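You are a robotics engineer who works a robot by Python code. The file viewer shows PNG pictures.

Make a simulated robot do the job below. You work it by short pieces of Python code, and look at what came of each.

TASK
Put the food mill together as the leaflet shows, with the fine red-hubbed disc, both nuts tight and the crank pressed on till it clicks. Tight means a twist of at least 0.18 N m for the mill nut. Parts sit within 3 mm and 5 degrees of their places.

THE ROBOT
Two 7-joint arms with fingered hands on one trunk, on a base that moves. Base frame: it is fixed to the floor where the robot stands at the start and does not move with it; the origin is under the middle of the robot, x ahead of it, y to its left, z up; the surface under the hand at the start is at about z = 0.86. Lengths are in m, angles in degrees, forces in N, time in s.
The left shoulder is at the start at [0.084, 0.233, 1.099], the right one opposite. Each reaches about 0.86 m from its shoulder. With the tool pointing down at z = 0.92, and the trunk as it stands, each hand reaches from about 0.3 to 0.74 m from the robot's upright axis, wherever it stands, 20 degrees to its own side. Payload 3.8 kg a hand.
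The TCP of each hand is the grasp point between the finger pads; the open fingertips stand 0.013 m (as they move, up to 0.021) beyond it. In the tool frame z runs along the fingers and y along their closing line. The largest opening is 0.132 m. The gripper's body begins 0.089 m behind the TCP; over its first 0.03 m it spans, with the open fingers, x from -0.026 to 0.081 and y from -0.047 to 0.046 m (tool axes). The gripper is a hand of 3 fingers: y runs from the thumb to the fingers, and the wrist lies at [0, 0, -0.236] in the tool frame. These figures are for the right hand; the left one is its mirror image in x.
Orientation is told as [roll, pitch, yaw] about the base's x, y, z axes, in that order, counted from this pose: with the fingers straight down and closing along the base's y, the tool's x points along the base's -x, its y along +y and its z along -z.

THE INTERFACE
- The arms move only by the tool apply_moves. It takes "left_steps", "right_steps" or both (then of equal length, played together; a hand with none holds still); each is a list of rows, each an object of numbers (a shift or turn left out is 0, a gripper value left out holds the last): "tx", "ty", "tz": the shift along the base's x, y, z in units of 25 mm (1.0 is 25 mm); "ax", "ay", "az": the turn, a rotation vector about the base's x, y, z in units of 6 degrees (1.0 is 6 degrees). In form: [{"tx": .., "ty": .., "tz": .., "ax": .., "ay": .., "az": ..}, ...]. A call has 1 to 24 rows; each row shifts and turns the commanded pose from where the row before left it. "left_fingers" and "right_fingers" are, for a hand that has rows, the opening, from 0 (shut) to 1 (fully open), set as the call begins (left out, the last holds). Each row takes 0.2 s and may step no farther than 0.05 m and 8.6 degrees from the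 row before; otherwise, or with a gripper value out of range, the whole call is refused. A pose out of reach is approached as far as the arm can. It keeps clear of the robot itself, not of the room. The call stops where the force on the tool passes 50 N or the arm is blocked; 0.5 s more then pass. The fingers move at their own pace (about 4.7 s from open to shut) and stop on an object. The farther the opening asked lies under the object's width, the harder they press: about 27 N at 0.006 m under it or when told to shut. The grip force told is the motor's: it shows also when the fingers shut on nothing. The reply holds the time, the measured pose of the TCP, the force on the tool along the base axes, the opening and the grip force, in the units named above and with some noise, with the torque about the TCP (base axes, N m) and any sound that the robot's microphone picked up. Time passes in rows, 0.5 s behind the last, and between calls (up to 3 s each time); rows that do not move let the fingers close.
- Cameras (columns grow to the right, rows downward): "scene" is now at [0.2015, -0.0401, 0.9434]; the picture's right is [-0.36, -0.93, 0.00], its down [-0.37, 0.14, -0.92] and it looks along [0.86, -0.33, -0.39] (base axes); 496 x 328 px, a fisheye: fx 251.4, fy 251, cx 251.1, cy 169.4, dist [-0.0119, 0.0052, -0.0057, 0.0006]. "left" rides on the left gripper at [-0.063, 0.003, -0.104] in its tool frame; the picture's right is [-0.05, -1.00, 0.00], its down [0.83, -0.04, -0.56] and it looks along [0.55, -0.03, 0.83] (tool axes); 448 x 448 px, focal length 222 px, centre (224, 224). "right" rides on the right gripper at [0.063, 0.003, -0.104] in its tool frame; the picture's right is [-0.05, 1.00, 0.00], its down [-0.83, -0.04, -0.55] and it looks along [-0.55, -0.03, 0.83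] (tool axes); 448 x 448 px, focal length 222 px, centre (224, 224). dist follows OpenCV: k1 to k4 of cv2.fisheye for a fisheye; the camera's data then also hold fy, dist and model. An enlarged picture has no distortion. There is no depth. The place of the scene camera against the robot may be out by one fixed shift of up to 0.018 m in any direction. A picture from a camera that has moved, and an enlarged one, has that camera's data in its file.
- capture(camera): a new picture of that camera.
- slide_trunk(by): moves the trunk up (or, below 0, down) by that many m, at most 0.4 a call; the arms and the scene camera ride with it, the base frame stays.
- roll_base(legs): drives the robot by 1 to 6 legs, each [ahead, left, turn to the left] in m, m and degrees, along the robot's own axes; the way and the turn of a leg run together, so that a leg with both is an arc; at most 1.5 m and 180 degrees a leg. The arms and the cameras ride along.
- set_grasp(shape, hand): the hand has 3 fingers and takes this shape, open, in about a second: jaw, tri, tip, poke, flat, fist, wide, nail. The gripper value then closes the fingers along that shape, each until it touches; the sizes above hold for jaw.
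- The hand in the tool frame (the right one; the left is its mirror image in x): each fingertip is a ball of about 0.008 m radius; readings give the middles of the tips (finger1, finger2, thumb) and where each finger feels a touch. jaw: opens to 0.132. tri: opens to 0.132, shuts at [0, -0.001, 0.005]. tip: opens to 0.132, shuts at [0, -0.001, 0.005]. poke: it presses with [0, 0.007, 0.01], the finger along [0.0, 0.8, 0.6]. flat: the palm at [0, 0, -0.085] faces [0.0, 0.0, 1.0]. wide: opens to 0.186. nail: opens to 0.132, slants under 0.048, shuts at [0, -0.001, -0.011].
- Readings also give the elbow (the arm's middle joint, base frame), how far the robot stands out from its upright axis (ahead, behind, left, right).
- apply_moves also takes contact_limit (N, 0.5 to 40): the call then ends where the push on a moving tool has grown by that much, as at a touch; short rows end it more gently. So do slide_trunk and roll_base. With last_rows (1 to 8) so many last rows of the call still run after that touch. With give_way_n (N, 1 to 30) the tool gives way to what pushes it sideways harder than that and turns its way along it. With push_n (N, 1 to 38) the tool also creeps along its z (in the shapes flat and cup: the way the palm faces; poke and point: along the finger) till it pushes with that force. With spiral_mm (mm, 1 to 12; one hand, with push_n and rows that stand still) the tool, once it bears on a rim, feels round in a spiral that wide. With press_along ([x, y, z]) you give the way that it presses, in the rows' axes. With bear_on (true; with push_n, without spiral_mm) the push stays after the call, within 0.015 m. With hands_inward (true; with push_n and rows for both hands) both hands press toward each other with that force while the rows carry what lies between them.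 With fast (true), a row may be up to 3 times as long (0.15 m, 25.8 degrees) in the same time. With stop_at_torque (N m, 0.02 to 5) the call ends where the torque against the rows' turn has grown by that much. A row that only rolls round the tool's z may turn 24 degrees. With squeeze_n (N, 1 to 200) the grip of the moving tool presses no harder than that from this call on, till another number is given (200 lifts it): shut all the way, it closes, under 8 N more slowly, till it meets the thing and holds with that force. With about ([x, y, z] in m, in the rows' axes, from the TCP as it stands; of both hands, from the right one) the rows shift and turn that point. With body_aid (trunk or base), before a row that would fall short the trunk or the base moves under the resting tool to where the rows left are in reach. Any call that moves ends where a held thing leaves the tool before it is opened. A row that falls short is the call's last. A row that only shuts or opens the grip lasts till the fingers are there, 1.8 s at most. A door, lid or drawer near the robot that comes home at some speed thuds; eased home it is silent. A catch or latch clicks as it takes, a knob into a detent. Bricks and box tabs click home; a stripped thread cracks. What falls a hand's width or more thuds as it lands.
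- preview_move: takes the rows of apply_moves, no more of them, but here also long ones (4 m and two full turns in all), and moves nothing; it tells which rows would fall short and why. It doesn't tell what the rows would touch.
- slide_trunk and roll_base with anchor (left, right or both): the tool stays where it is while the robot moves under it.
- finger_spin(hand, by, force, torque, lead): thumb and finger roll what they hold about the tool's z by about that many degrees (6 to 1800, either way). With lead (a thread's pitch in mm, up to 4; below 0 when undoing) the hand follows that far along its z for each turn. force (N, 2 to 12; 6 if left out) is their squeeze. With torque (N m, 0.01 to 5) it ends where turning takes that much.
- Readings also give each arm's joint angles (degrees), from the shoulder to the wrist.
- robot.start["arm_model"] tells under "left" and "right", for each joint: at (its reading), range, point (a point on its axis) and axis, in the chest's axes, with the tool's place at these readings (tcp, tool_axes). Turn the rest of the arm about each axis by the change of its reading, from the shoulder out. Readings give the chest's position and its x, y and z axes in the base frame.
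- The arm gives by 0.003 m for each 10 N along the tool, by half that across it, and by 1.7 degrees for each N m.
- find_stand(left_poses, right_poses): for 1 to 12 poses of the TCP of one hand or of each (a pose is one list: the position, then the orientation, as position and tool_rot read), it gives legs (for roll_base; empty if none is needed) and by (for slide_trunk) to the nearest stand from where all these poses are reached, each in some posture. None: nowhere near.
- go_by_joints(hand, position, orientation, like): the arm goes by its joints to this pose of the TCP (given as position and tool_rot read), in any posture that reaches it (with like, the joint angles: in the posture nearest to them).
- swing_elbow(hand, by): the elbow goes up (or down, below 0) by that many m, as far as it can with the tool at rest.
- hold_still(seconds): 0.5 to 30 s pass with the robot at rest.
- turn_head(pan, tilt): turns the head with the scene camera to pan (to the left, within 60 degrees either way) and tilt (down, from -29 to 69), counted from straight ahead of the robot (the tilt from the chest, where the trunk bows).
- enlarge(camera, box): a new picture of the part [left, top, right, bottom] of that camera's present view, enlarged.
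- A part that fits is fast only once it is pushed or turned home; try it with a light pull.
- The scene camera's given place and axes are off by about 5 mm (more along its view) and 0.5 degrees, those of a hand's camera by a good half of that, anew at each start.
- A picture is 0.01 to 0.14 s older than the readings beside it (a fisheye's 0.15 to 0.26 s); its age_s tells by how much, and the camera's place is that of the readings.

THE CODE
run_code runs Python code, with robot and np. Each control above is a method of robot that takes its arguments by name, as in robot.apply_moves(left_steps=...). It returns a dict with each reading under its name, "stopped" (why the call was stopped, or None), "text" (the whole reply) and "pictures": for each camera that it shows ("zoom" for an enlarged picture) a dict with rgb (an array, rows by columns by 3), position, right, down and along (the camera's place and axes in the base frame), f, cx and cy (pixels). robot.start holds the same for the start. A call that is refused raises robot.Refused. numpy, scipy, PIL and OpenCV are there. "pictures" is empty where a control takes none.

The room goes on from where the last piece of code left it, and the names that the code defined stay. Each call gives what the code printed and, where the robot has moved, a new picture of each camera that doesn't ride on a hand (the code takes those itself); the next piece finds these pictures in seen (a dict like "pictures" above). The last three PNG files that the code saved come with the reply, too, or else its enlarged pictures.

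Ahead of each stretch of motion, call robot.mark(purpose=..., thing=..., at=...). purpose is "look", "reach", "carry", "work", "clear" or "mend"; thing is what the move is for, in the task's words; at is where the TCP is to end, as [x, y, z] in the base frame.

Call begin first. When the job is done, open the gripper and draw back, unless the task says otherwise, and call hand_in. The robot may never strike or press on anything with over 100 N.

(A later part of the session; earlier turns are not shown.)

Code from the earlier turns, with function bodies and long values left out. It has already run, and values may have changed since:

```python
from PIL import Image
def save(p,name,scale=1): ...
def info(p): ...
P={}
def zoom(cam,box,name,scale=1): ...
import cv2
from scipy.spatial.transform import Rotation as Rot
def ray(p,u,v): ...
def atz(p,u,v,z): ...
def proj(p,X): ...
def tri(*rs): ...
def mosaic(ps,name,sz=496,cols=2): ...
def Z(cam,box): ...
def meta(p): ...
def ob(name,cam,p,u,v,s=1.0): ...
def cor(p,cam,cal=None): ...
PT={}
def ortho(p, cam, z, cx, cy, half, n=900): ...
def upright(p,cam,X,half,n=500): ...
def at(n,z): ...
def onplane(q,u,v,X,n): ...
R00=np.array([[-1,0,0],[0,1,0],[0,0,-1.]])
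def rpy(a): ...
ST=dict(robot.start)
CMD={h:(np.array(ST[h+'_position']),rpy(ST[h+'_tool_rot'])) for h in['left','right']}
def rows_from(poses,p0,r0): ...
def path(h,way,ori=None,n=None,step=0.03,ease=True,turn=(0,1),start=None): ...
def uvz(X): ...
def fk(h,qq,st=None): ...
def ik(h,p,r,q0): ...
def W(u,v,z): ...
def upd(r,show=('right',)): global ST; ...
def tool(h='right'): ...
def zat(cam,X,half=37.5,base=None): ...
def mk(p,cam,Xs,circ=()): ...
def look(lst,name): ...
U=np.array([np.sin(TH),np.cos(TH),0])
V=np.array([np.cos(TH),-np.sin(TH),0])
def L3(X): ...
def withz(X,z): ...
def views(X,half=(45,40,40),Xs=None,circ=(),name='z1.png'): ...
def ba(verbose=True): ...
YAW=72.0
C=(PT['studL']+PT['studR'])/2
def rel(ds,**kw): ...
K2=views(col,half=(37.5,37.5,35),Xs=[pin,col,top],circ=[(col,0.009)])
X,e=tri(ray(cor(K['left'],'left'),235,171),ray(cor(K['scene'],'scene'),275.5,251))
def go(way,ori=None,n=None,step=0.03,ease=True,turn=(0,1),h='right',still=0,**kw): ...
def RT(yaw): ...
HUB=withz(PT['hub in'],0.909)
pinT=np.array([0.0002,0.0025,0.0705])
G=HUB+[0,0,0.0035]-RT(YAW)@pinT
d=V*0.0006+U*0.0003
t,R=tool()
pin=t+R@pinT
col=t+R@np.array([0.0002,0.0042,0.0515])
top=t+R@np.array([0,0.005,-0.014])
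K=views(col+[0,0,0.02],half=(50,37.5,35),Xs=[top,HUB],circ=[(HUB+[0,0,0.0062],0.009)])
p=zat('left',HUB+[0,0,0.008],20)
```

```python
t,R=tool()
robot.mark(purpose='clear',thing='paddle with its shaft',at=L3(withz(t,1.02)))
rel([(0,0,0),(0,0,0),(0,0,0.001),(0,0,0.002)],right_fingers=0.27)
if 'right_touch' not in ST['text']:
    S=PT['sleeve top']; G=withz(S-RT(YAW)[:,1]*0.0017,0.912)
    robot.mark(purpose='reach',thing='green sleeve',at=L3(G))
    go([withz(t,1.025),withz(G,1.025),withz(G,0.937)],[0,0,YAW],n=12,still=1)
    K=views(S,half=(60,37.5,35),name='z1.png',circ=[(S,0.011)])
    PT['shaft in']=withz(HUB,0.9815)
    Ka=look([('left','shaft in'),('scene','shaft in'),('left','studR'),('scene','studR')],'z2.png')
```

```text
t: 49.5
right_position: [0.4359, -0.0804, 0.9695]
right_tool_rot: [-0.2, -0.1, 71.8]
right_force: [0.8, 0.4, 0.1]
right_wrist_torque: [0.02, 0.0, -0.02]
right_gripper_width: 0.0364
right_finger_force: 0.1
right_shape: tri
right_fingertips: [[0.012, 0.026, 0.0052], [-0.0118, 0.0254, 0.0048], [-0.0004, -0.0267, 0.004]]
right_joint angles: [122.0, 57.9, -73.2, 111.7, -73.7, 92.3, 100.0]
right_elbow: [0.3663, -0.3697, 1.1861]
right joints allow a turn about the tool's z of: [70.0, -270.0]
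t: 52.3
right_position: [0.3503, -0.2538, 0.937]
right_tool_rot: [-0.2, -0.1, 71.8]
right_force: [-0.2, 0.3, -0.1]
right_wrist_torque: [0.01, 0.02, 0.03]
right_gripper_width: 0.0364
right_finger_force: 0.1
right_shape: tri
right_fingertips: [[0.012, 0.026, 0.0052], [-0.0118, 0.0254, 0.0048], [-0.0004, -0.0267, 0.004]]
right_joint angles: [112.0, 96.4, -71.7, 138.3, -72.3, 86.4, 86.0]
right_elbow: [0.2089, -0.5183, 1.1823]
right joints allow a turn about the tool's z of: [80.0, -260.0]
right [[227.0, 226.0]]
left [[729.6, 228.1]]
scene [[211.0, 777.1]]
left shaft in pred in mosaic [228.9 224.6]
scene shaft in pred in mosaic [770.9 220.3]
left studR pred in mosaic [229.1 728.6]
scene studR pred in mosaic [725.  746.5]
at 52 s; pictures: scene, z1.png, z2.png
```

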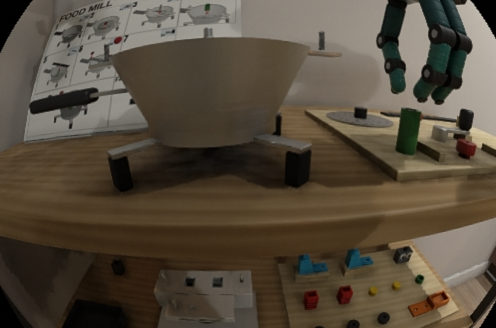

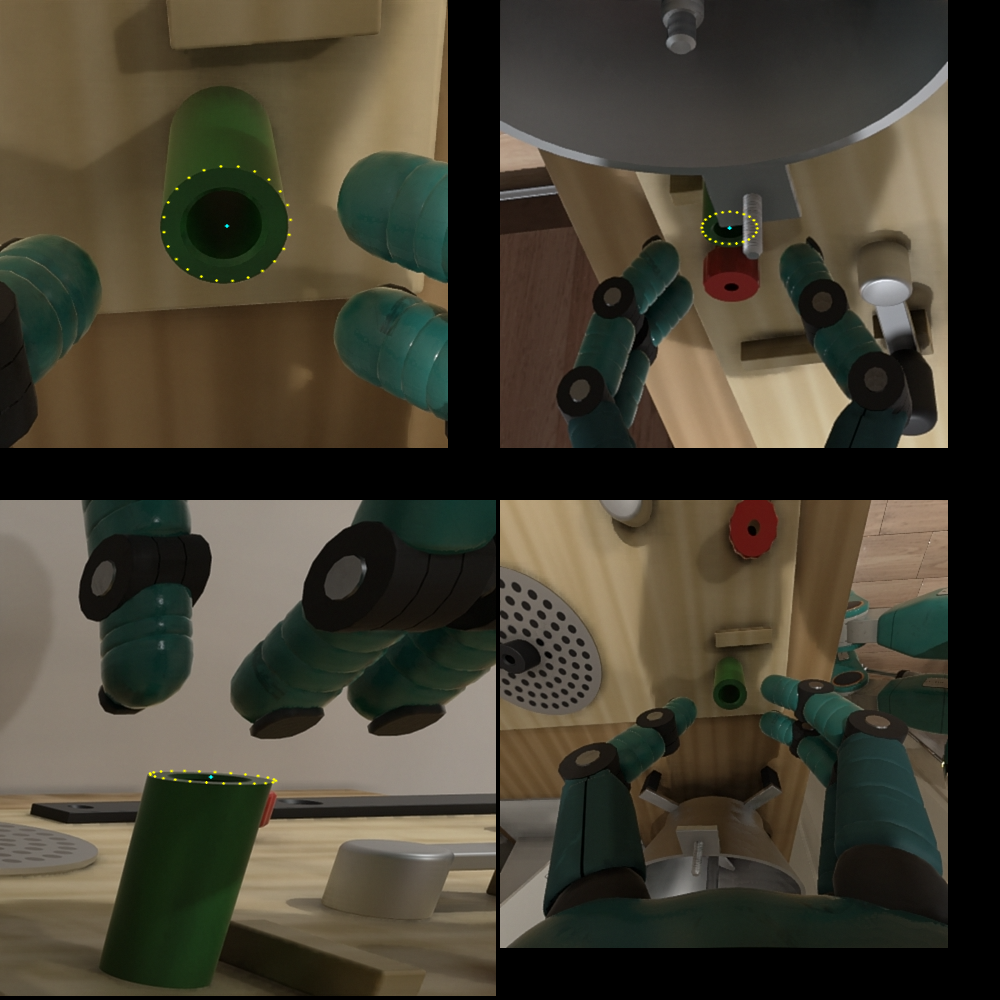

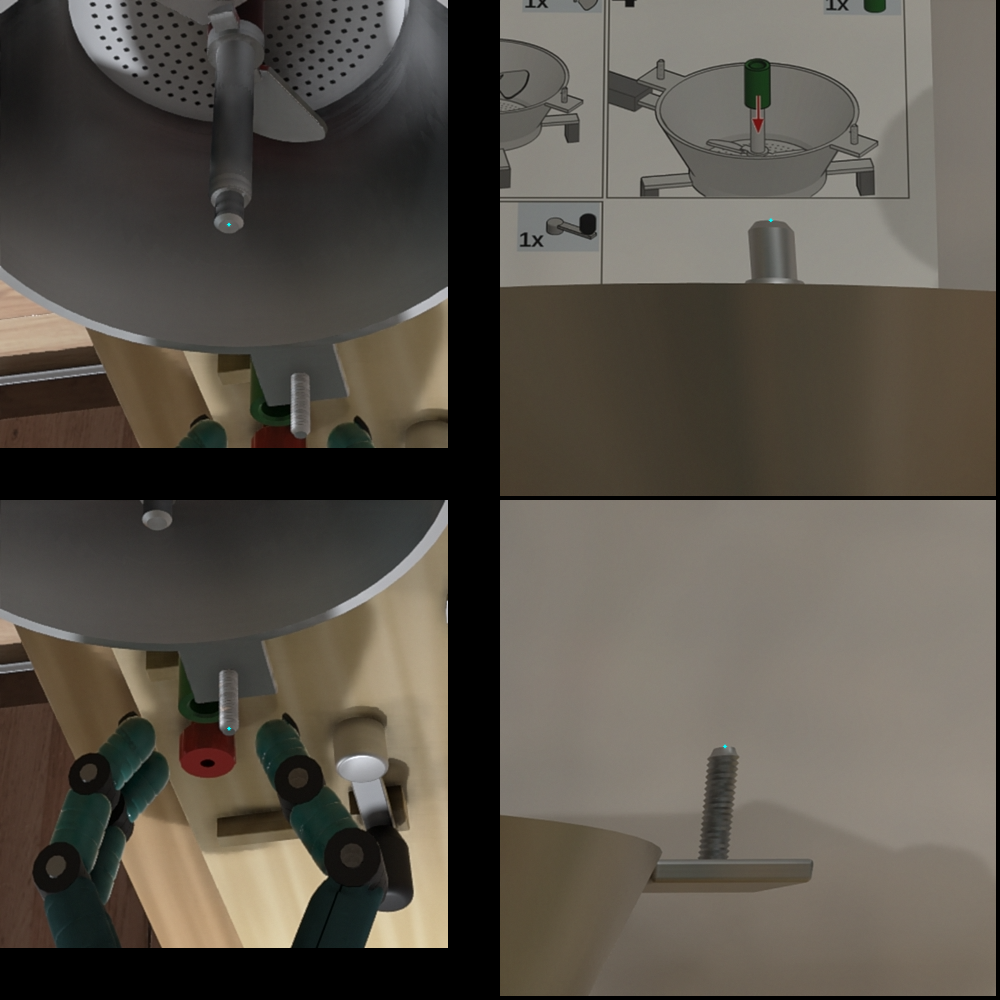

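```python
t,R=tool(); G2=withz(t+0.6*(G-t),0.910)
go([G2],[0,0,YAW],n=3,right_fingers=0.22)
t,R=tool(); print('sleeve in tool',R.T@(S-t))
rel([(0,0,0)]*4,right_fingers=0,squeeze_n=5)
K=views(S,half=(60,37.5,35),name='z1.png',circ=[(S,0.011)])
```

```text
t: 53.4
right_position: [0.3491, -0.256, 0.9105]
right_tool_rot: [0.1, 0.2, 72.1]
right_force: [1.0, 0.9, 0.3]
right_wrist_torque: [-0.01, 0.04, -0.01]
right_gripper_width: 0.0284
right_finger_force: 0.1
right_shape: tri
right_fingertips: [[0.0122, 0.0228, 0.0046], [-0.0116, 0.023, 0.005], [-0.0001, -0.0233, 0.0036]]
right_joint angles: [108.2, 95.8, -73.4, 139.3, -76.7, 83.6, 86.2]
right_elbow: [0.2134, -0.5198, 1.1732]
right joints allow a turn about the tool's z of: [80.0, -260.0]
sleeve in tool [-0.0006  0.0012 -0.0039]
t: 54.9
right_position: [0.3491, -0.2559, 0.9105]
right_tool_rot: [0.1, 0.2, 72.2]
right_force: [0.0, 0.5, -0.3]
right_mean force: [0.1, 0.2, 0.33]
right_wrist_torque: [0.03, -0.03, -0.02]
right_gripper_width: 0.0131
right_finger_force: 5.3
right_shape: tri
right_fingertips: [[0.0117, 0.014, 0.0055], [-0.0126, 0.0171, 0.0056], [0.0002, -0.0136, 0.0043]]
right_touch: [[0.0058, 0.0111, 0.0046], [-0.0086, 0.0122, 0.0057], [0.0004, -0.007, 0.0041]]
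right_joint angles: [108.2, 95.8, -73.4, 139.3, -76.7, 83.6, 86.2]
right_elbow: [0.2134, -0.5198, 1.1732]
right joints allow a turn about the tool's z of: [80.0, -260.0]
right [[227.1, 225.8]]
left [[729.6, 228.0]]
scene [[211.0, 777.1]]
at 55 s; pictures: scene, z1.png
```

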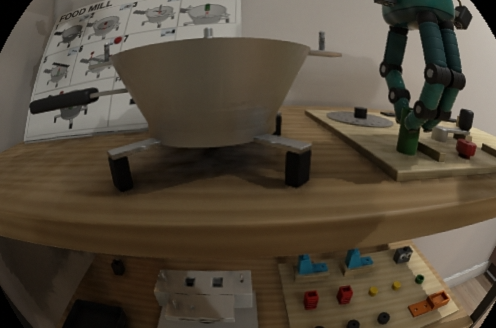

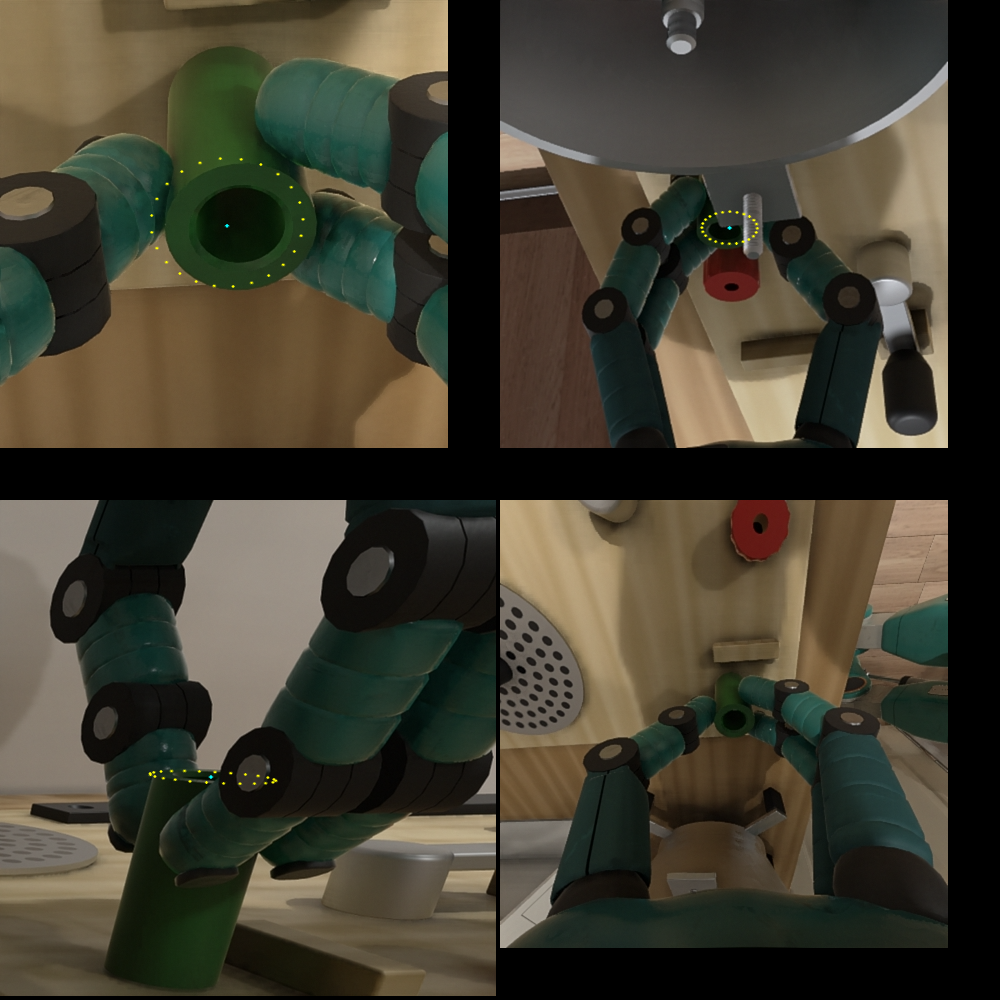

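```python
t,R=tool(); SH=PT['shaft in']; botT=np.array([-0.0008,0.003,0.0405]); topT=np.array([-0.001,0.0034,-0.004])
G=SH+[0,0,0.004]-RT(YAW)@botT
robot.mark(purpose='carry',thing='green sleeve',at=L3(withz(G,0.956)))
go([withz(t,1.042),withz(G,1.042),G],[0,0,YAW],n=13,still=1)
t,R=tool(); b=t+R@botT; tp=t+R@topT; print(b-SH)
K=views(b+[0,0,0.015],half=(50,37.5,35),Xs=[b,tp,SH],circ=[(b,0.011),(tp,0.011)])
```

```text
t: 58.0
right_position: [0.4346, -0.0816, 1.0262]
right_tool_rot: [0.2, -0.1, 72.1]
right_force: [0.5, -0.4, -0.2]
right_wrist_torque: [0.0, -0.02, 0.0]
right_gripper_width: 0.0131
right_finger_force: 5.3
right_shape: tri
right_fingertips: [[0.0117, 0.014, 0.0055], [-0.011, 0.0173, 0.0046], [0.0002, -0.0136, 0.0043]]
right_touch: [[0.0065, 0.0112, 0.0047], [-0.0078, 0.0128, 0.0056], [0.0003, -0.0081, 0.0041]]
right_joint angles: [128.3, 58.4, -71.5, 107.1, -67.2, 97.3, 97.5]
right_elbow: [0.3597, -0.3662, 1.2127]
right joints allow a turn about the tool's z of: [80.0, -270.0]
[-0.0009 -0.0004  0.0042]
right [[223.0, 185.6], [238.1, 333.1], [217.5, 179.4]]
left [[726.4, 178.8], [718.9, 330.3], [729.2, 164.0]]
scene [[268.4, 694.5], [242.6, 339.3], [267.0, 725.7]]
at 58 s; pictures: scene, z1.png
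```

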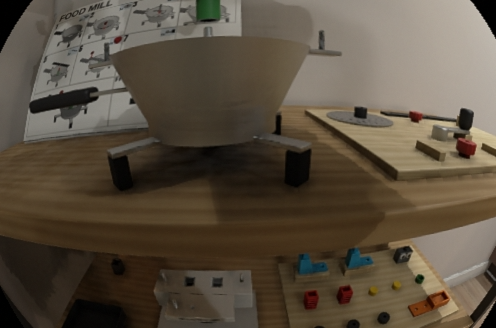

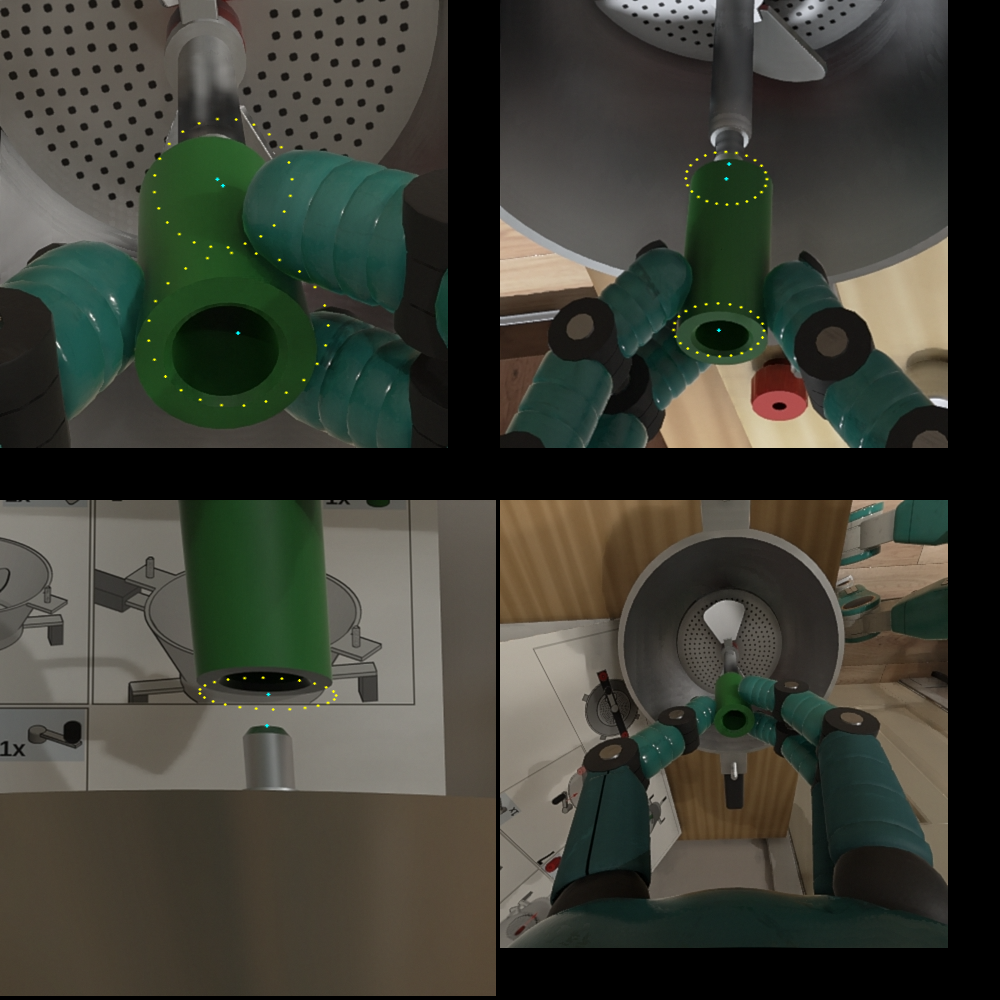

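```python
r=rel([(0,0,-0.004)]*3+[(0,0,-0.002)]*3+[(0,0,-0.005)]*9+[(0,0,-0.002)]*6+[(0,0,0)],contact_limit=3)
t,R=tool(); botT=np.array([-0.001,0.002,0.039]); topT=np.array([-0.001,0.002,-0.0055]); b=t+R@botT; tp=t+R@topT; print(b-HUB)
K=views(b+[0,0,0.03],half=(60,37.5,35),Xs=[b,tp,SH],circ=[(b,0.011),(tp,0.011)])
```

```text
t: 62.9
right_position: [0.4373, -0.0823, 0.9524]
right_tool_rot: [0.2, -0.1, 72.2]
right_force: [0.6, -0.7, 0.1]
right_wrist_torque: [0.0, 0.0, 0.01]
right_gripper_width: 0.0131
right_finger_force: 5.1
right_shape: tri
right_fingertips: [[0.0117, 0.014, 0.0055], [-0.011, 0.0173, 0.0046], [0.0003, -0.0145, 0.0048]]
right_touch: [[0.0063, 0.0104, 0.0052], [-0.009, 0.0107, 0.0055], [0.0002, -0.0079, 0.0037]]
right_joint angles: [121.1, 58.1, -74.5, 112.5, -74.7, 90.7, 99.6]
right_elbow: [0.3677, -0.3749, 1.1796]
right joints allow a turn about the tool's z of: [70.0, -270.0]
stopped in row 22 (right hand): the force on the tool changed by as much as was asked; the commanded pose now lies on the row's line, as far along as the tool got
[ 0.0028 -0.0012  0.0044]
right [[221.0, 148.4], [225.0, 273.1], [254.8, 377.8]]
left [[728.2, 154.6], [725.2, 264.3], [711.4, 332.0]]
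scene [[284.5, 977.3], [263.7, 671.0], [245.2, 482.3]]
at 63 s; pictures: scene, z1.png
```

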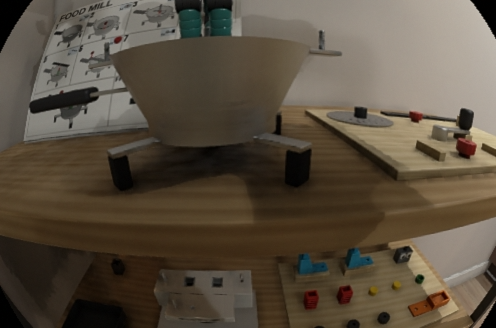

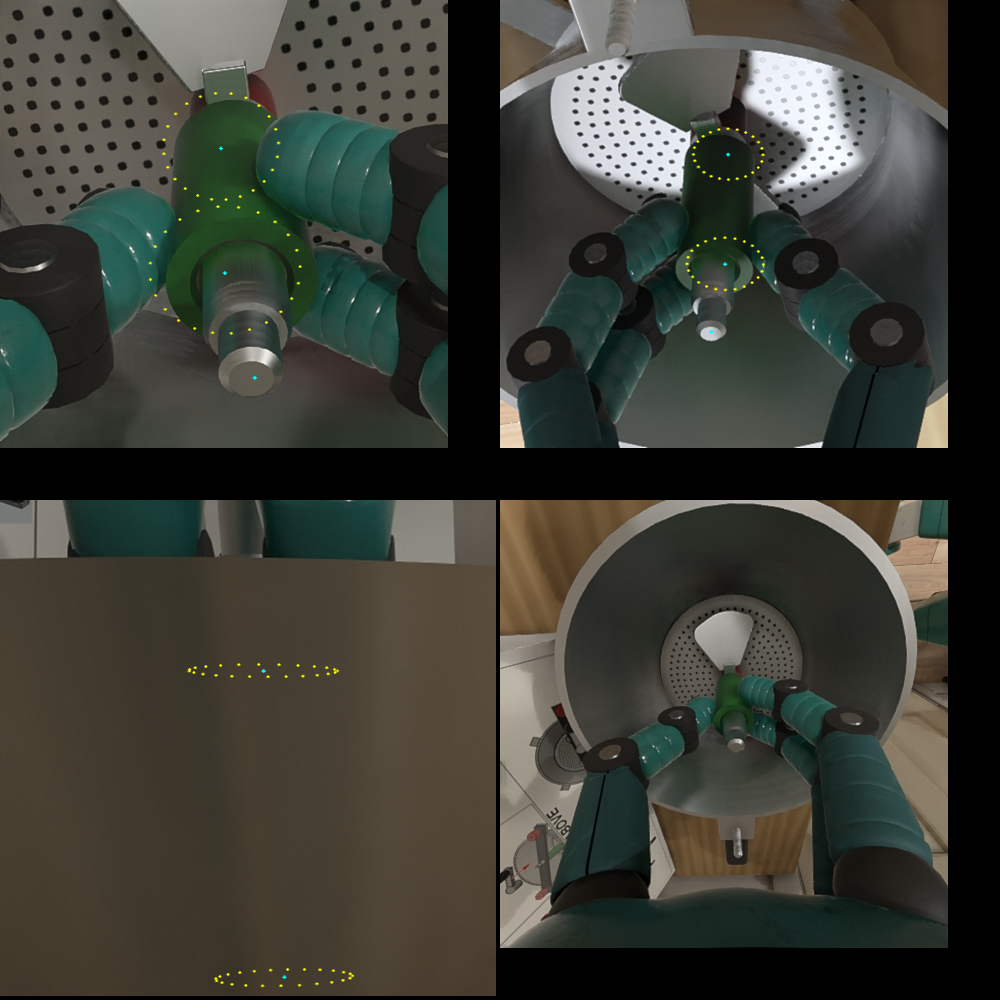

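```python
def camR(p): return np.array([p['right'],p['down'],p['along']],float).T
MR=R00.T@camR(P['right']); MT=np.array([0.063,0.0032,-0.1037])
def tool(h='right'):
    p=robot.capture(camera='right')['pictures']['right']; R=Rot.from_matrix(camR(p)@MR.T).as_matrix(); t=np.array(p['position'])-R@MT
    CMD['right']=(t,Rot.from_matrix(R@R00.T)); return t,R
_upd=upd
def upd(r,show=('right',)):
    _upd(r,show); t,R=tool(); print('  tcp by camera',t,CMD['right'][1].as_euler('xyz',degrees=True).round(2)); return r
t,R=tool(); print(t,CMD['right'][1].as_euler('xyz',degrees=True))
X,e=tri(ray(cor(K['right'],'right'),242,283),ray(cor(K['left'],'left'),715,268)); print('sleeve top',X,e)
robot.mark(purpose='clear',thing='green sleeve',at=L3(withz(t,1.02)))
rel([(0,0,0),(0,0,0.001),(0,0,0.002)],right_fingers=0.3)
if 'right_touch' not in ST['text']:
    d=PT['bar b']-PT['bar a']; BU=d/np.linalg.norm(d); BY=90-np.degrees(np.arctan2(d[0],d[1])); print('bar yaw',BY,np.linalg.norm(d))
    G=withz(PT['bar m'],0.91)
    robot.mark(purpose='reach',thing='cross bar',at=L3(withz(G,0.875)))
    go([withz(t,1.025),[0.46,-0.33,1.025],withz(G,0.95),G],[0,0,BY],n=18)
    upd(robot.set_grasp(shape='nail',hand='right'))
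    rel([(0,0,-0.001)]*15,right_fingers=0.275)
    K=views(PT['bar m'],half=(70,37.5,30),Xs=[PT['bar m'],PT['bar a'],PT['bar b']])
```

```text
[ 0.4352 -0.0815  0.9534] [ 0.2937  0.0421 72.1   ]
sleeve top [ 0.4961 -0.1021  0.9835] [0.067 0.067]
t: 64.7
right_position: [0.4361, -0.0822, 0.9567]
right_tool_rot: [0.1, -0.1, 72.1]
right_force: [-0.7, 0.5, -0.5]
right_wrist_torque: [-0.01, 0.0, 0.01]
right_gripper_width: 0.0389
right_finger_force: 0.0
right_shape: tri
right_fingertips: [[0.0117, 0.0263, 0.0049], [-0.0117, 0.0275, 0.0058], [-0.0003, -0.0289, 0.0041]]
right_joint angles: [121.4, 58.1, -74.3, 112.3, -74.4, 91.0, 99.6]
right_elbow: [0.3641, -0.3727, 1.1788]
right joints allow a turn about the tool's z of: [70.0, -270.0]
  tcp by camera [ 0.4354 -0.0811  0.9571] [ 0.24 -0.08 72.14]
bar yaw 73.42890014811977 0.20443890969548675
t: 68.8
right_position: [0.4809, -0.5285, 0.9079]
right_tool_rot: [-0.1, 0.2, 73.3]
right_force: [0.3, 0.8, -0.2]
right_wrist_torque: [-0.05, 0.01, 0.02]
right_gripper_width: 0.039
right_finger_force: 0.0
right_shape: tri
right_fingertips: [[0.0117, 0.0263, 0.0049], [-0.0117, 0.0275, 0.0058], [-0.0003, -0.0289, 0.0041]]
right_joint angles: [99.3, 101.6, -78.3, 85.3, -75.8, 84.6, 23.8]
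right_elbow: [0.1831, -0.5346, 1.1641]
right joints allow a turn about the tool's z of: [150.0, -190.0]
  tcp by camera [ 0.4813 -0.5272  0.9091] [-0.04  0.28 73.16]
t: 69.7
right_position: [0.4806, -0.5288, 0.9078]
right_tool_rot: [-0.1, 0.2, 73.3]
right_force: [-1.0, 0.7, -0.8]
right_wrist_torque: [-0.01, -0.01, -0.05]
right_gripper_width: 0.131
right_finger_force: 0.1
right_shape: nail
right_fingertips: [[0.0113, 0.0721, 0.0064], [-0.0123, 0.0721, 0.0061], [-0.0004, -0.074, 0.0049]]
right_joint angles: [99.3, 101.6, -78.3, 85.4, -75.8, 84.6, 23.7]
right_elbow: [0.1831, -0.5346, 1.1641]
  tcp by camera [ 0.4811 -0.5276  0.909 ] [-0.06  0.29 73.14]
t: 73.1
right_position: [0.4819, -0.5276, 0.894]
right_tool_rot: [-0.1, 0.2, 73.3]
right_force: [0.3, 0.1, 0.2]
right_wrist_torque: [0.02, -0.01, 0.01]
right_gripper_width: 0.037
right_finger_force: 0.0
right_shape: nail
right_fingertips: [[0.0117, 0.0259, -0.011], [-0.0119, 0.0262, -0.0112], [-0.0001, -0.0279, -0.0115]]
right_joint angles: [97.7, 101.2, -78.8, 85.8, -75.9, 82.4, 24.0]
right_elbow: [0.1851, -0.5361, 1.1622]
right joints allow a turn about the tool's z of: [150.0, -190.0]
  tcp by camera [ 0.4809 -0.527   0.8949] [-0.03  0.17 73.19]
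right [[224.8, 225.4], [189.2, -545.7], [240.8, 556.2]]
left [[729.7, 226.2], [733.1, 324.4], [725.1, 109.9]]
scene [[211.4, 773.2], [441.1, 768.8], [-25.6, 777.9]]
at 73 s; pictures: scene, z1.png
```

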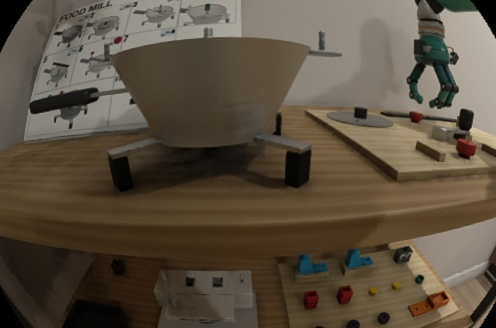

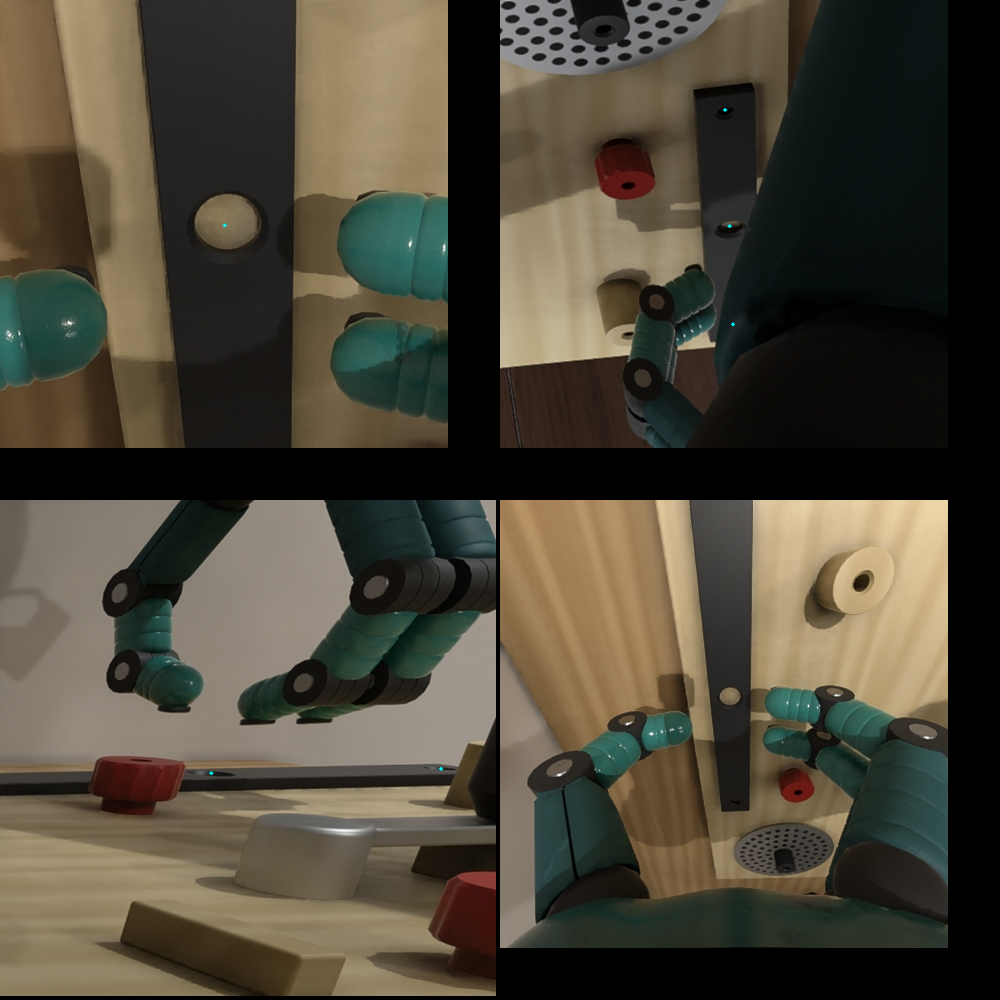

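```python
t,R=tool(); q=cor(K['right'],'right')
for n,(u,v,z) in {'board edge':(85,200,0.870),'bar L':(160,220,0.8753),'bar R':(294,220,0.8753),'hole':(228,228,0.8753)}.items(): print(n,R.T@(atz(q,u,v,z)-t))
p=zat('scene',t,20); Image.fromarray(upright(p,'scene',t,0.04,1000)).save('z2.png')
```

```text
board edge [ 0.0045 -0.0279  0.0249]
bar L [ 0.0019 -0.0126  0.0196]
bar R [0.0006 0.0138 0.0196]
hole [-0.0005  0.0008  0.0196]
at 73 s; pictures: z2.png
```

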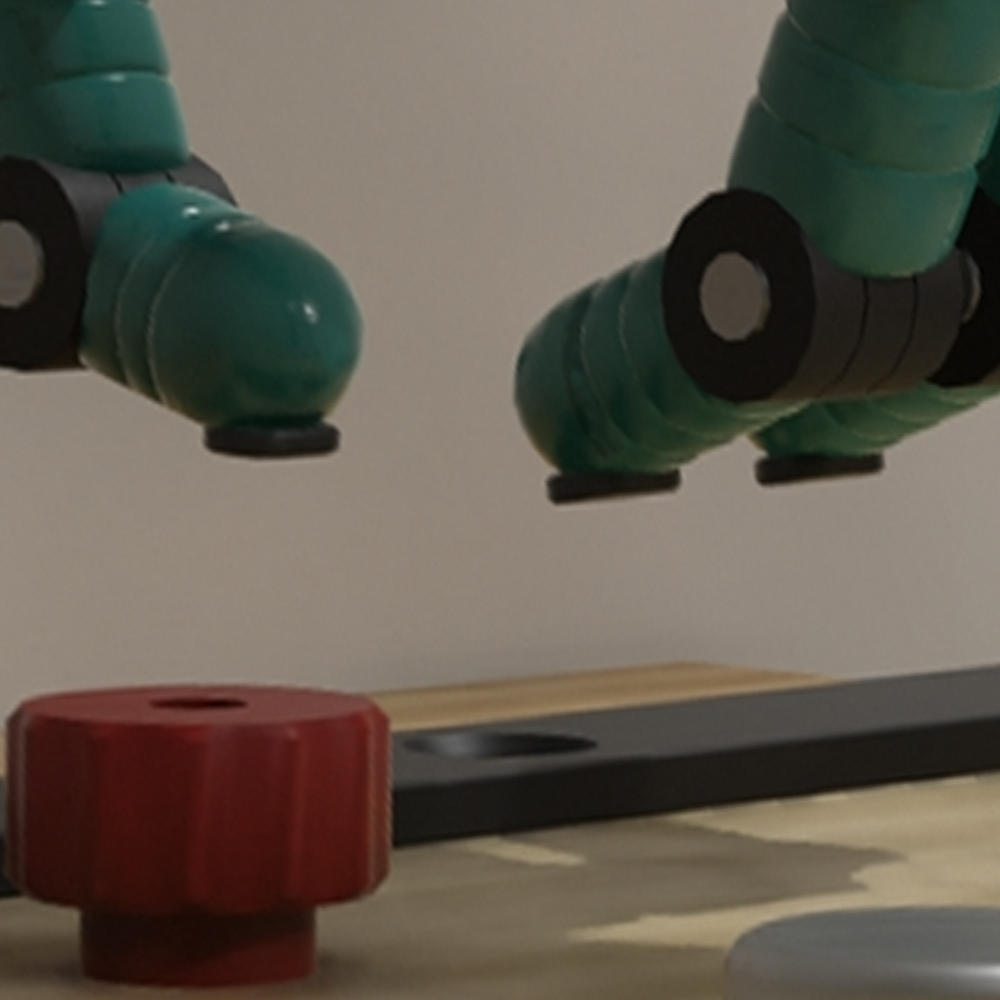

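```python
G=t+R@np.array([-0.0005,0.0015,0]); G[2]=0.872
go([G],[0,0,BY],n=3,right_fingers=0.235)
rel([(0,0,0)]*4,push_n=3)
if 'right_touch' in ST['text']:
    rel([(0,0,0)]*4,push_n=3,right_fingers=0,squeeze_n=6)
K=views(PT['bar m'],half=(70,37.5,22),Xs=[PT['bar m'],PT['bar a'],PT['bar b']])
```

```text
t: 74.2
right_position: [0.4799, -0.5266, 0.8706]
right_tool_rot: [-0.2, 0.1, 73.7]
right_force: [-0.8, 0.7, -0.1]
right_wrist_torque: [0.01, 0.0, 0.01]
right_gripper_width: 0.0316
right_finger_force: 0.2
right_shape: nail
right_fingertips: [[0.0119, 0.0228, -0.0105], [-0.0125, 0.0232, -0.0108], [0.0001, -0.0241, -0.0116]]
right_joint angles: [95.2, 100.8, -79.6, 86.8, -76.1, 78.8, 24.0]
right_elbow: [0.1869, -0.5335, 1.1573]
right joints allow a turn about the tool's z of: [150.0, -190.0]
  tcp by camera [ 0.4808 -0.5257  0.8714] [ 0.01  0.23 73.64]
t: 75.3
right_position: [0.4793, -0.5267, 0.8666]
right_tool_rot: [-0.2, 0.1, 73.7]
right_force: [-0.5, 0.4, 1.8]
right_mean force: [-0.25, -0.08, 0.48]
right_wrist_torque: [0.02, 0.03, -0.01]
right_gripper_width: 0.0314
right_finger_force: 0.1
right_shape: nail
right_fingertips: [[0.0119, 0.0228, -0.0105], [-0.0125, 0.0232, -0.0108], [0.0002, -0.0247, -0.0118]]
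right_touch: [[0.011, 0.018, -0.0035], [-0.0121, 0.0192, -0.0033], -]
right_joint angles: [94.7, 100.7, -79.8, 86.8, -76.1, 78.2, 23.9]
right_elbow: [0.1864, -0.5338, 1.1576]
right joints allow a turn about the tool's z of: [140.0, -190.0]
  tcp by camera [ 0.4775 -0.5258  0.8674] [ 0.07  0.22 73.67]
t: 76.8
right_position: [0.4798, -0.5267, 0.8666]
right_tool_rot: [-0.3, 0.2, 73.6]
right_force: [-0.1, 0.0, 2.8]
right_mean force: [-0.3, 0.04, 2.61]
right_wrist_torque: [-0.01, -0.04, -0.02]
right_gripper_width: 0.0223
right_finger_force: 4.7
right_shape: nail
right_fingertips: [[0.0127, 0.0186, -0.0113], [-0.0121, 0.0173, -0.0112], [-0.0007, -0.0203, -0.0131]]
right_touch: [[0.0123, 0.0131, -0.0084], [-0.0128, 0.0134, -0.0084], [-0.0001, -0.0126, -0.0079]]
right_joint angles: [94.7, 100.7, -79.8, 86.8, -76.1, 78.2, 23.9]
right_elbow: [0.1855, -0.5366, 1.1552]
right joints allow a turn about the tool's z of: [140.0, -190.0]
  tcp by camera [ 0.478  -0.5257  0.8674] [ 0.01  0.21 73.68]
right [[224.5, 225.3], [171.0, -768.9], [244.3, 576.6]]
left [[729.8, 225.7], [733.2, 323.9], [725.3, 109.4]]
scene [[222.6, 768.8], [540.9, 762.7], [-105.7, 775.2]]
at 77 s; pictures: scene, z1.png
```

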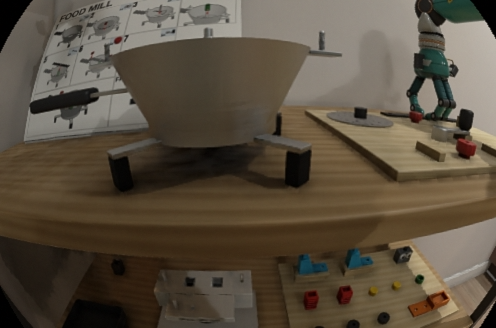

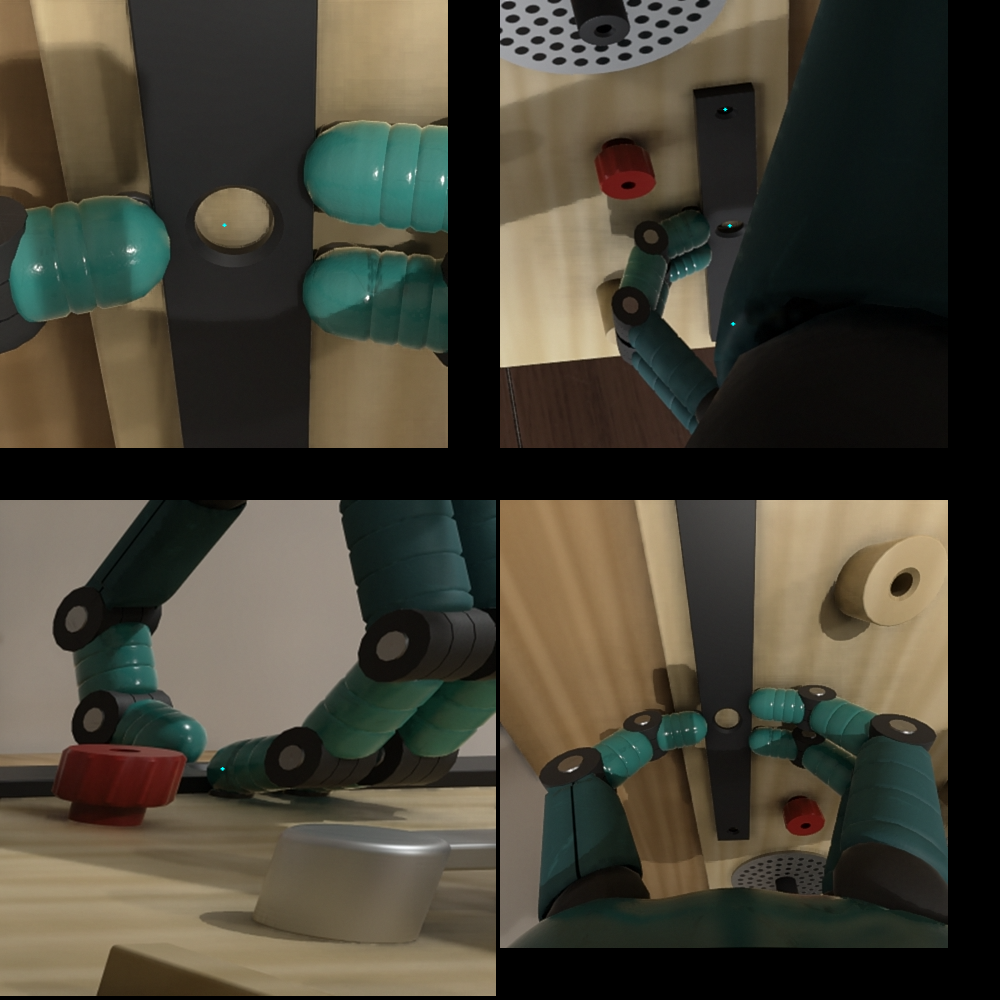

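```python
robot.mark(purpose='carry',thing='cross bar',at=L3(withz(C,0.958)))
rel([(0,0,z) for z in (0.003,0.005,0.008,0.008,0.008,0)])
t,R=tool(); m=t+R@np.array([0,-0.001,-0.008])
K=views(m,half=(70,37.5,45),Xs=[m,m+R[:,0]*0.1023,m-R[:,0]*0.1023])
p=zat('scene',t,20); Image.fromarray(upright(p,'scene',t,0.04,1000)).save('z2.png')
```

```text
t: 78.2
right_position: [0.4795, -0.5266, 0.8978]
right_tool_rot: [-0.2, 0.2, 73.6]
right_force: [-1.1, -0.2, -0.6]
right_wrist_torque: [0.01, 0.04, -0.01]
right_gripper_width: 0.0201
right_finger_force: 6.1
right_shape: nail
right_fingertips: [[0.0118, 0.0168, -0.0116], [-0.0124, 0.0172, -0.0115], [-0.0004, -0.0194, -0.0126]]
right_touch: [[0.0104, 0.012, -0.0035], [-0.012, 0.0116, -0.0034], [0.0013, -0.0143, -0.004]]
right_joint angles: [97.1, 101.6, -77.4, 86.4, -76.0, 83.0, 23.9]
right_elbow: [0.1843, -0.5348, 1.1602]
right joints allow a turn about the tool's z of: [140.0, -190.0]
  tcp by camera [ 0.4796 -0.5272  0.8973] [ 0.04  0.28 73.6 ]
right [[226.9, 225.1], [177.5, -768.4], [244.1, 573.3]]
left [[725.8, 225.3], [728.9, 323.2], [722.0, 108.8]]
scene [[185.3, 789.6], [325.5, 786.6], [40.4, 792.6]]
at 78 s; pictures: scene, z1.png, z2.png
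```

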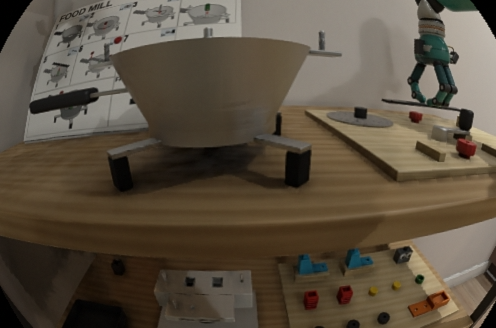

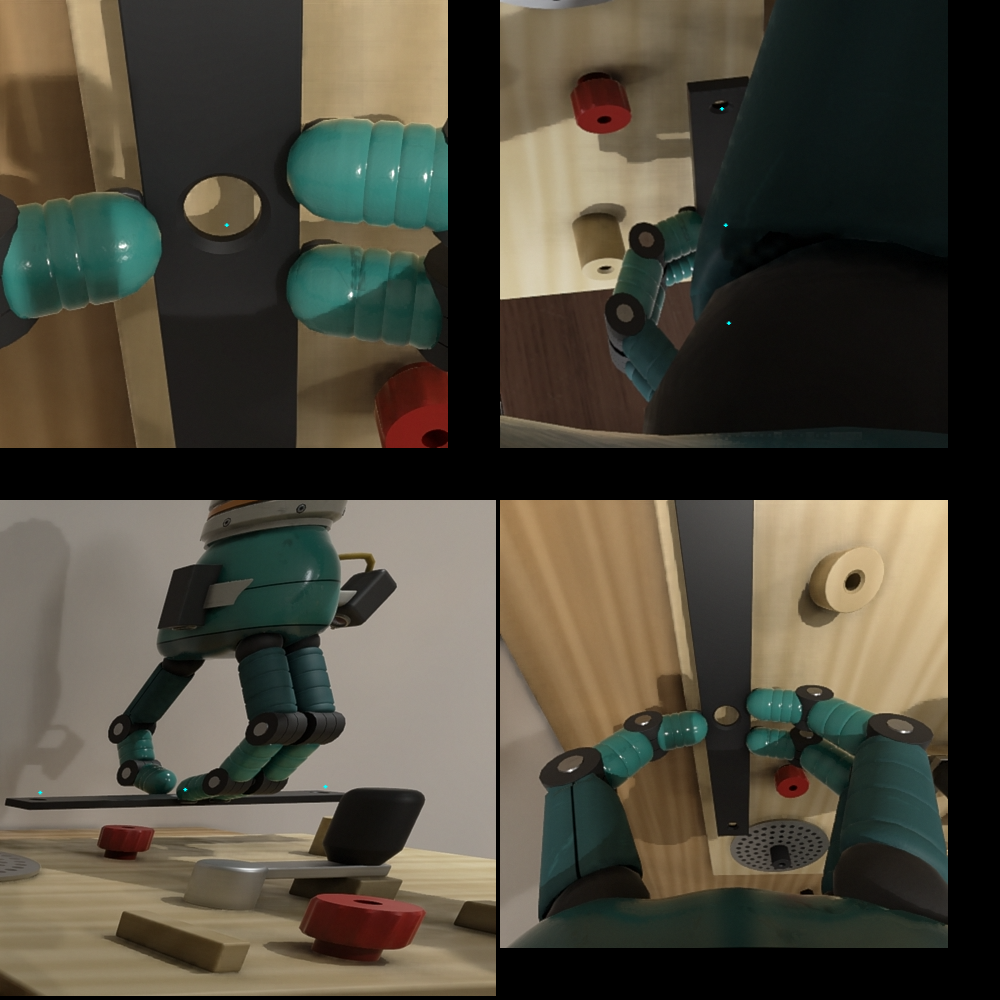

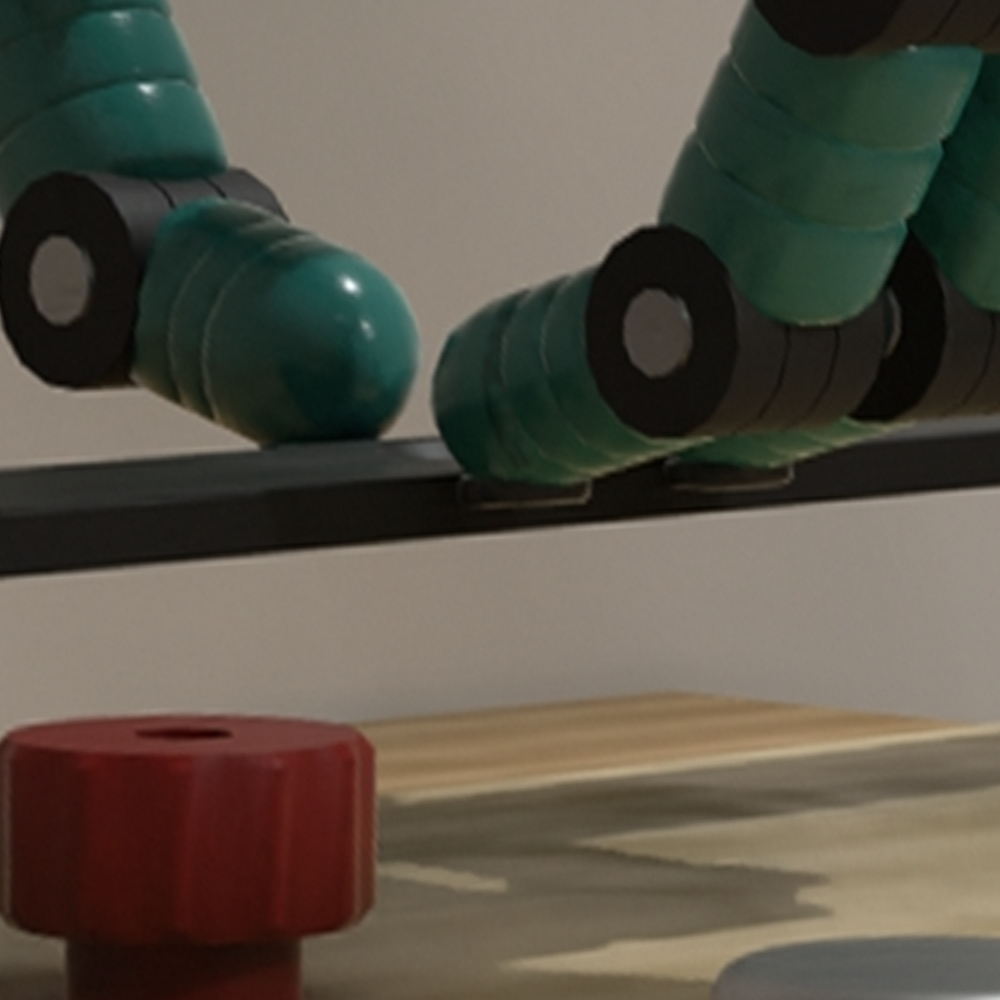

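```python
box=[170,160,280,270]
a=Z('right',box); upd(robot.hold_still(seconds=1.0)); b=Z('right',box)
g=lambda p: cv2.GaussianBlur(cv2.cvtColor(np.asarray(p['rgb']).astype(np.uint8),cv2.COLOR_RGB2GRAY).astype(np.float32),(0,0),1.5)
def holec(p):
    im=g(p)[160:300,160:300]; m=(im>(im.min()+im.max())/2*0.85).astype(np.uint8); n,l,s,c=cv2.connectedComponentsWithStats(m); i=1+np.argmax(s[1:,4]); return c[i]+160,s[i]
print(holec(a),holec(b)); mosaic([a,b],'z2.png')
if np.linalg.norm(holec(a)[0]-holec(b)[0])<0.6:
    d=PT['studL']-PT['studR']; TH=np.arctan2(d[0],d[1]); U=np.array([np.sin(TH),np.cos(TH),0]); V=np.array([np.cos(TH),-np.sin(TH),0]); C=(PT['studL']+PT['studR'])/2; YAW=90-np.degrees(TH); print(YAW,C)
    mT=np.array([0,-0.0012,-0.0045]); G=withz(C,0.991)-RT(YAW)@mT
    t,R=tool()
    go([[0.476,-0.50,0.96],[0.46,-0.40,1.002],withz(G,1.002),G],[0,0,YAW],n=22,still=1)
    t,R=tool(); m=t+R@mT; PT['ha']=m+R[:,0]*0.1023; PT['hb']=m-R[:,0]*0.1023; PT['hm']=m
    Ka=look([('right','hm'),('right','hb'),('left','hb'),('left','ha')],'z1.png')
    Kb=look([('left','hm'),('scene','hm'),('scene','hb'),('scene','ha')],'z3.png')
```

```text
t: 79.2
right_position: [0.4796, -0.5266, 0.8974]
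right_tool_rot: [-0.2, 0.2, 73.6]
right_force: [-0.4, 0.1, -1.2]
right_mean force: [0.02, -0.04, -0.45]
right_wrist_torque: [0.0, -0.03, -0.01]
right_gripper_width: 0.0201
right_finger_force: 6.3
right_shape: nail
right_fingertips: [[0.0118, 0.0168, -0.0116], [-0.0124, 0.0172, -0.0115], [-0.0004, -0.0194, -0.0126]]
right_touch: [[0.0113, 0.0126, -0.0046], [-0.011, 0.012, -0.004], [0.0024, -0.0144, -0.004]]
right_joint angles: [97.0, 101.6, -77.4, 86.4, -76.0, 83.0, 23.9]
right_elbow: [0.1843, -0.5348, 1.1602]
  tcp by camera [ 0.4796 -0.5272  0.8969] [ 0.07  0.29 73.6 ]
(array([229.0935, 224.7494]), array([  21,   29,   98,   73, 5591], dtype=int32)) (array([228.9511, 224.7001]), array([  20,   28,   99,   74, 5581], dtype=int32))
71.90561459748068 [ 0.4328 -0.0801  0.9806]
t: 84.0
right_position: [0.4325, -0.0774, 0.987]
right_tool_rot: [-0.1, -0.3, 72.0]
right_force: [-0.8, -0.3, 0.4]
right_wrist_torque: [-0.04, 0.01, 0.0]
right_gripper_width: 0.0201
right_finger_force: 5.9
right_shape: nail
right_fingertips: [[0.0118, 0.0168, -0.0116], [-0.0124, 0.0172, -0.0115], [-0.0004, -0.0194, -0.0126]]
right_touch: [[0.0107, 0.0123, -0.0042], [-0.0127, 0.0125, -0.0038], [0.0008, -0.0137, -0.0038]]
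right_joint angles: [122.4, 57.6, -70.7, 111.2, -72.3, 94.6, 100.4]
right_elbow: [0.3647, -0.3722, 1.1901]
right joints allow a turn about the tool's z of: [70.0, -270.0]
  tcp by camera [ 0.4307 -0.0784  0.9868] [ 0.1  -0.28 72.01]
right hm pred in mosaic [229.8 226. ]
right hb pred in mosaic [726.5 226.8]
left hb pred in mosaic [229.1 728.1]
left ha pred in mosaic [724.9 729.8]
left hm pred in mosaic [228.7 225.7]
scene hm pred in mosaic [764.5 163.9]
scene hb pred in mosaic [306.5 784.8]
scene ha pred in mosaic [728.6 692.7]
at 84 s; pictures: scene, z2.png, z1.png, z3.png
```

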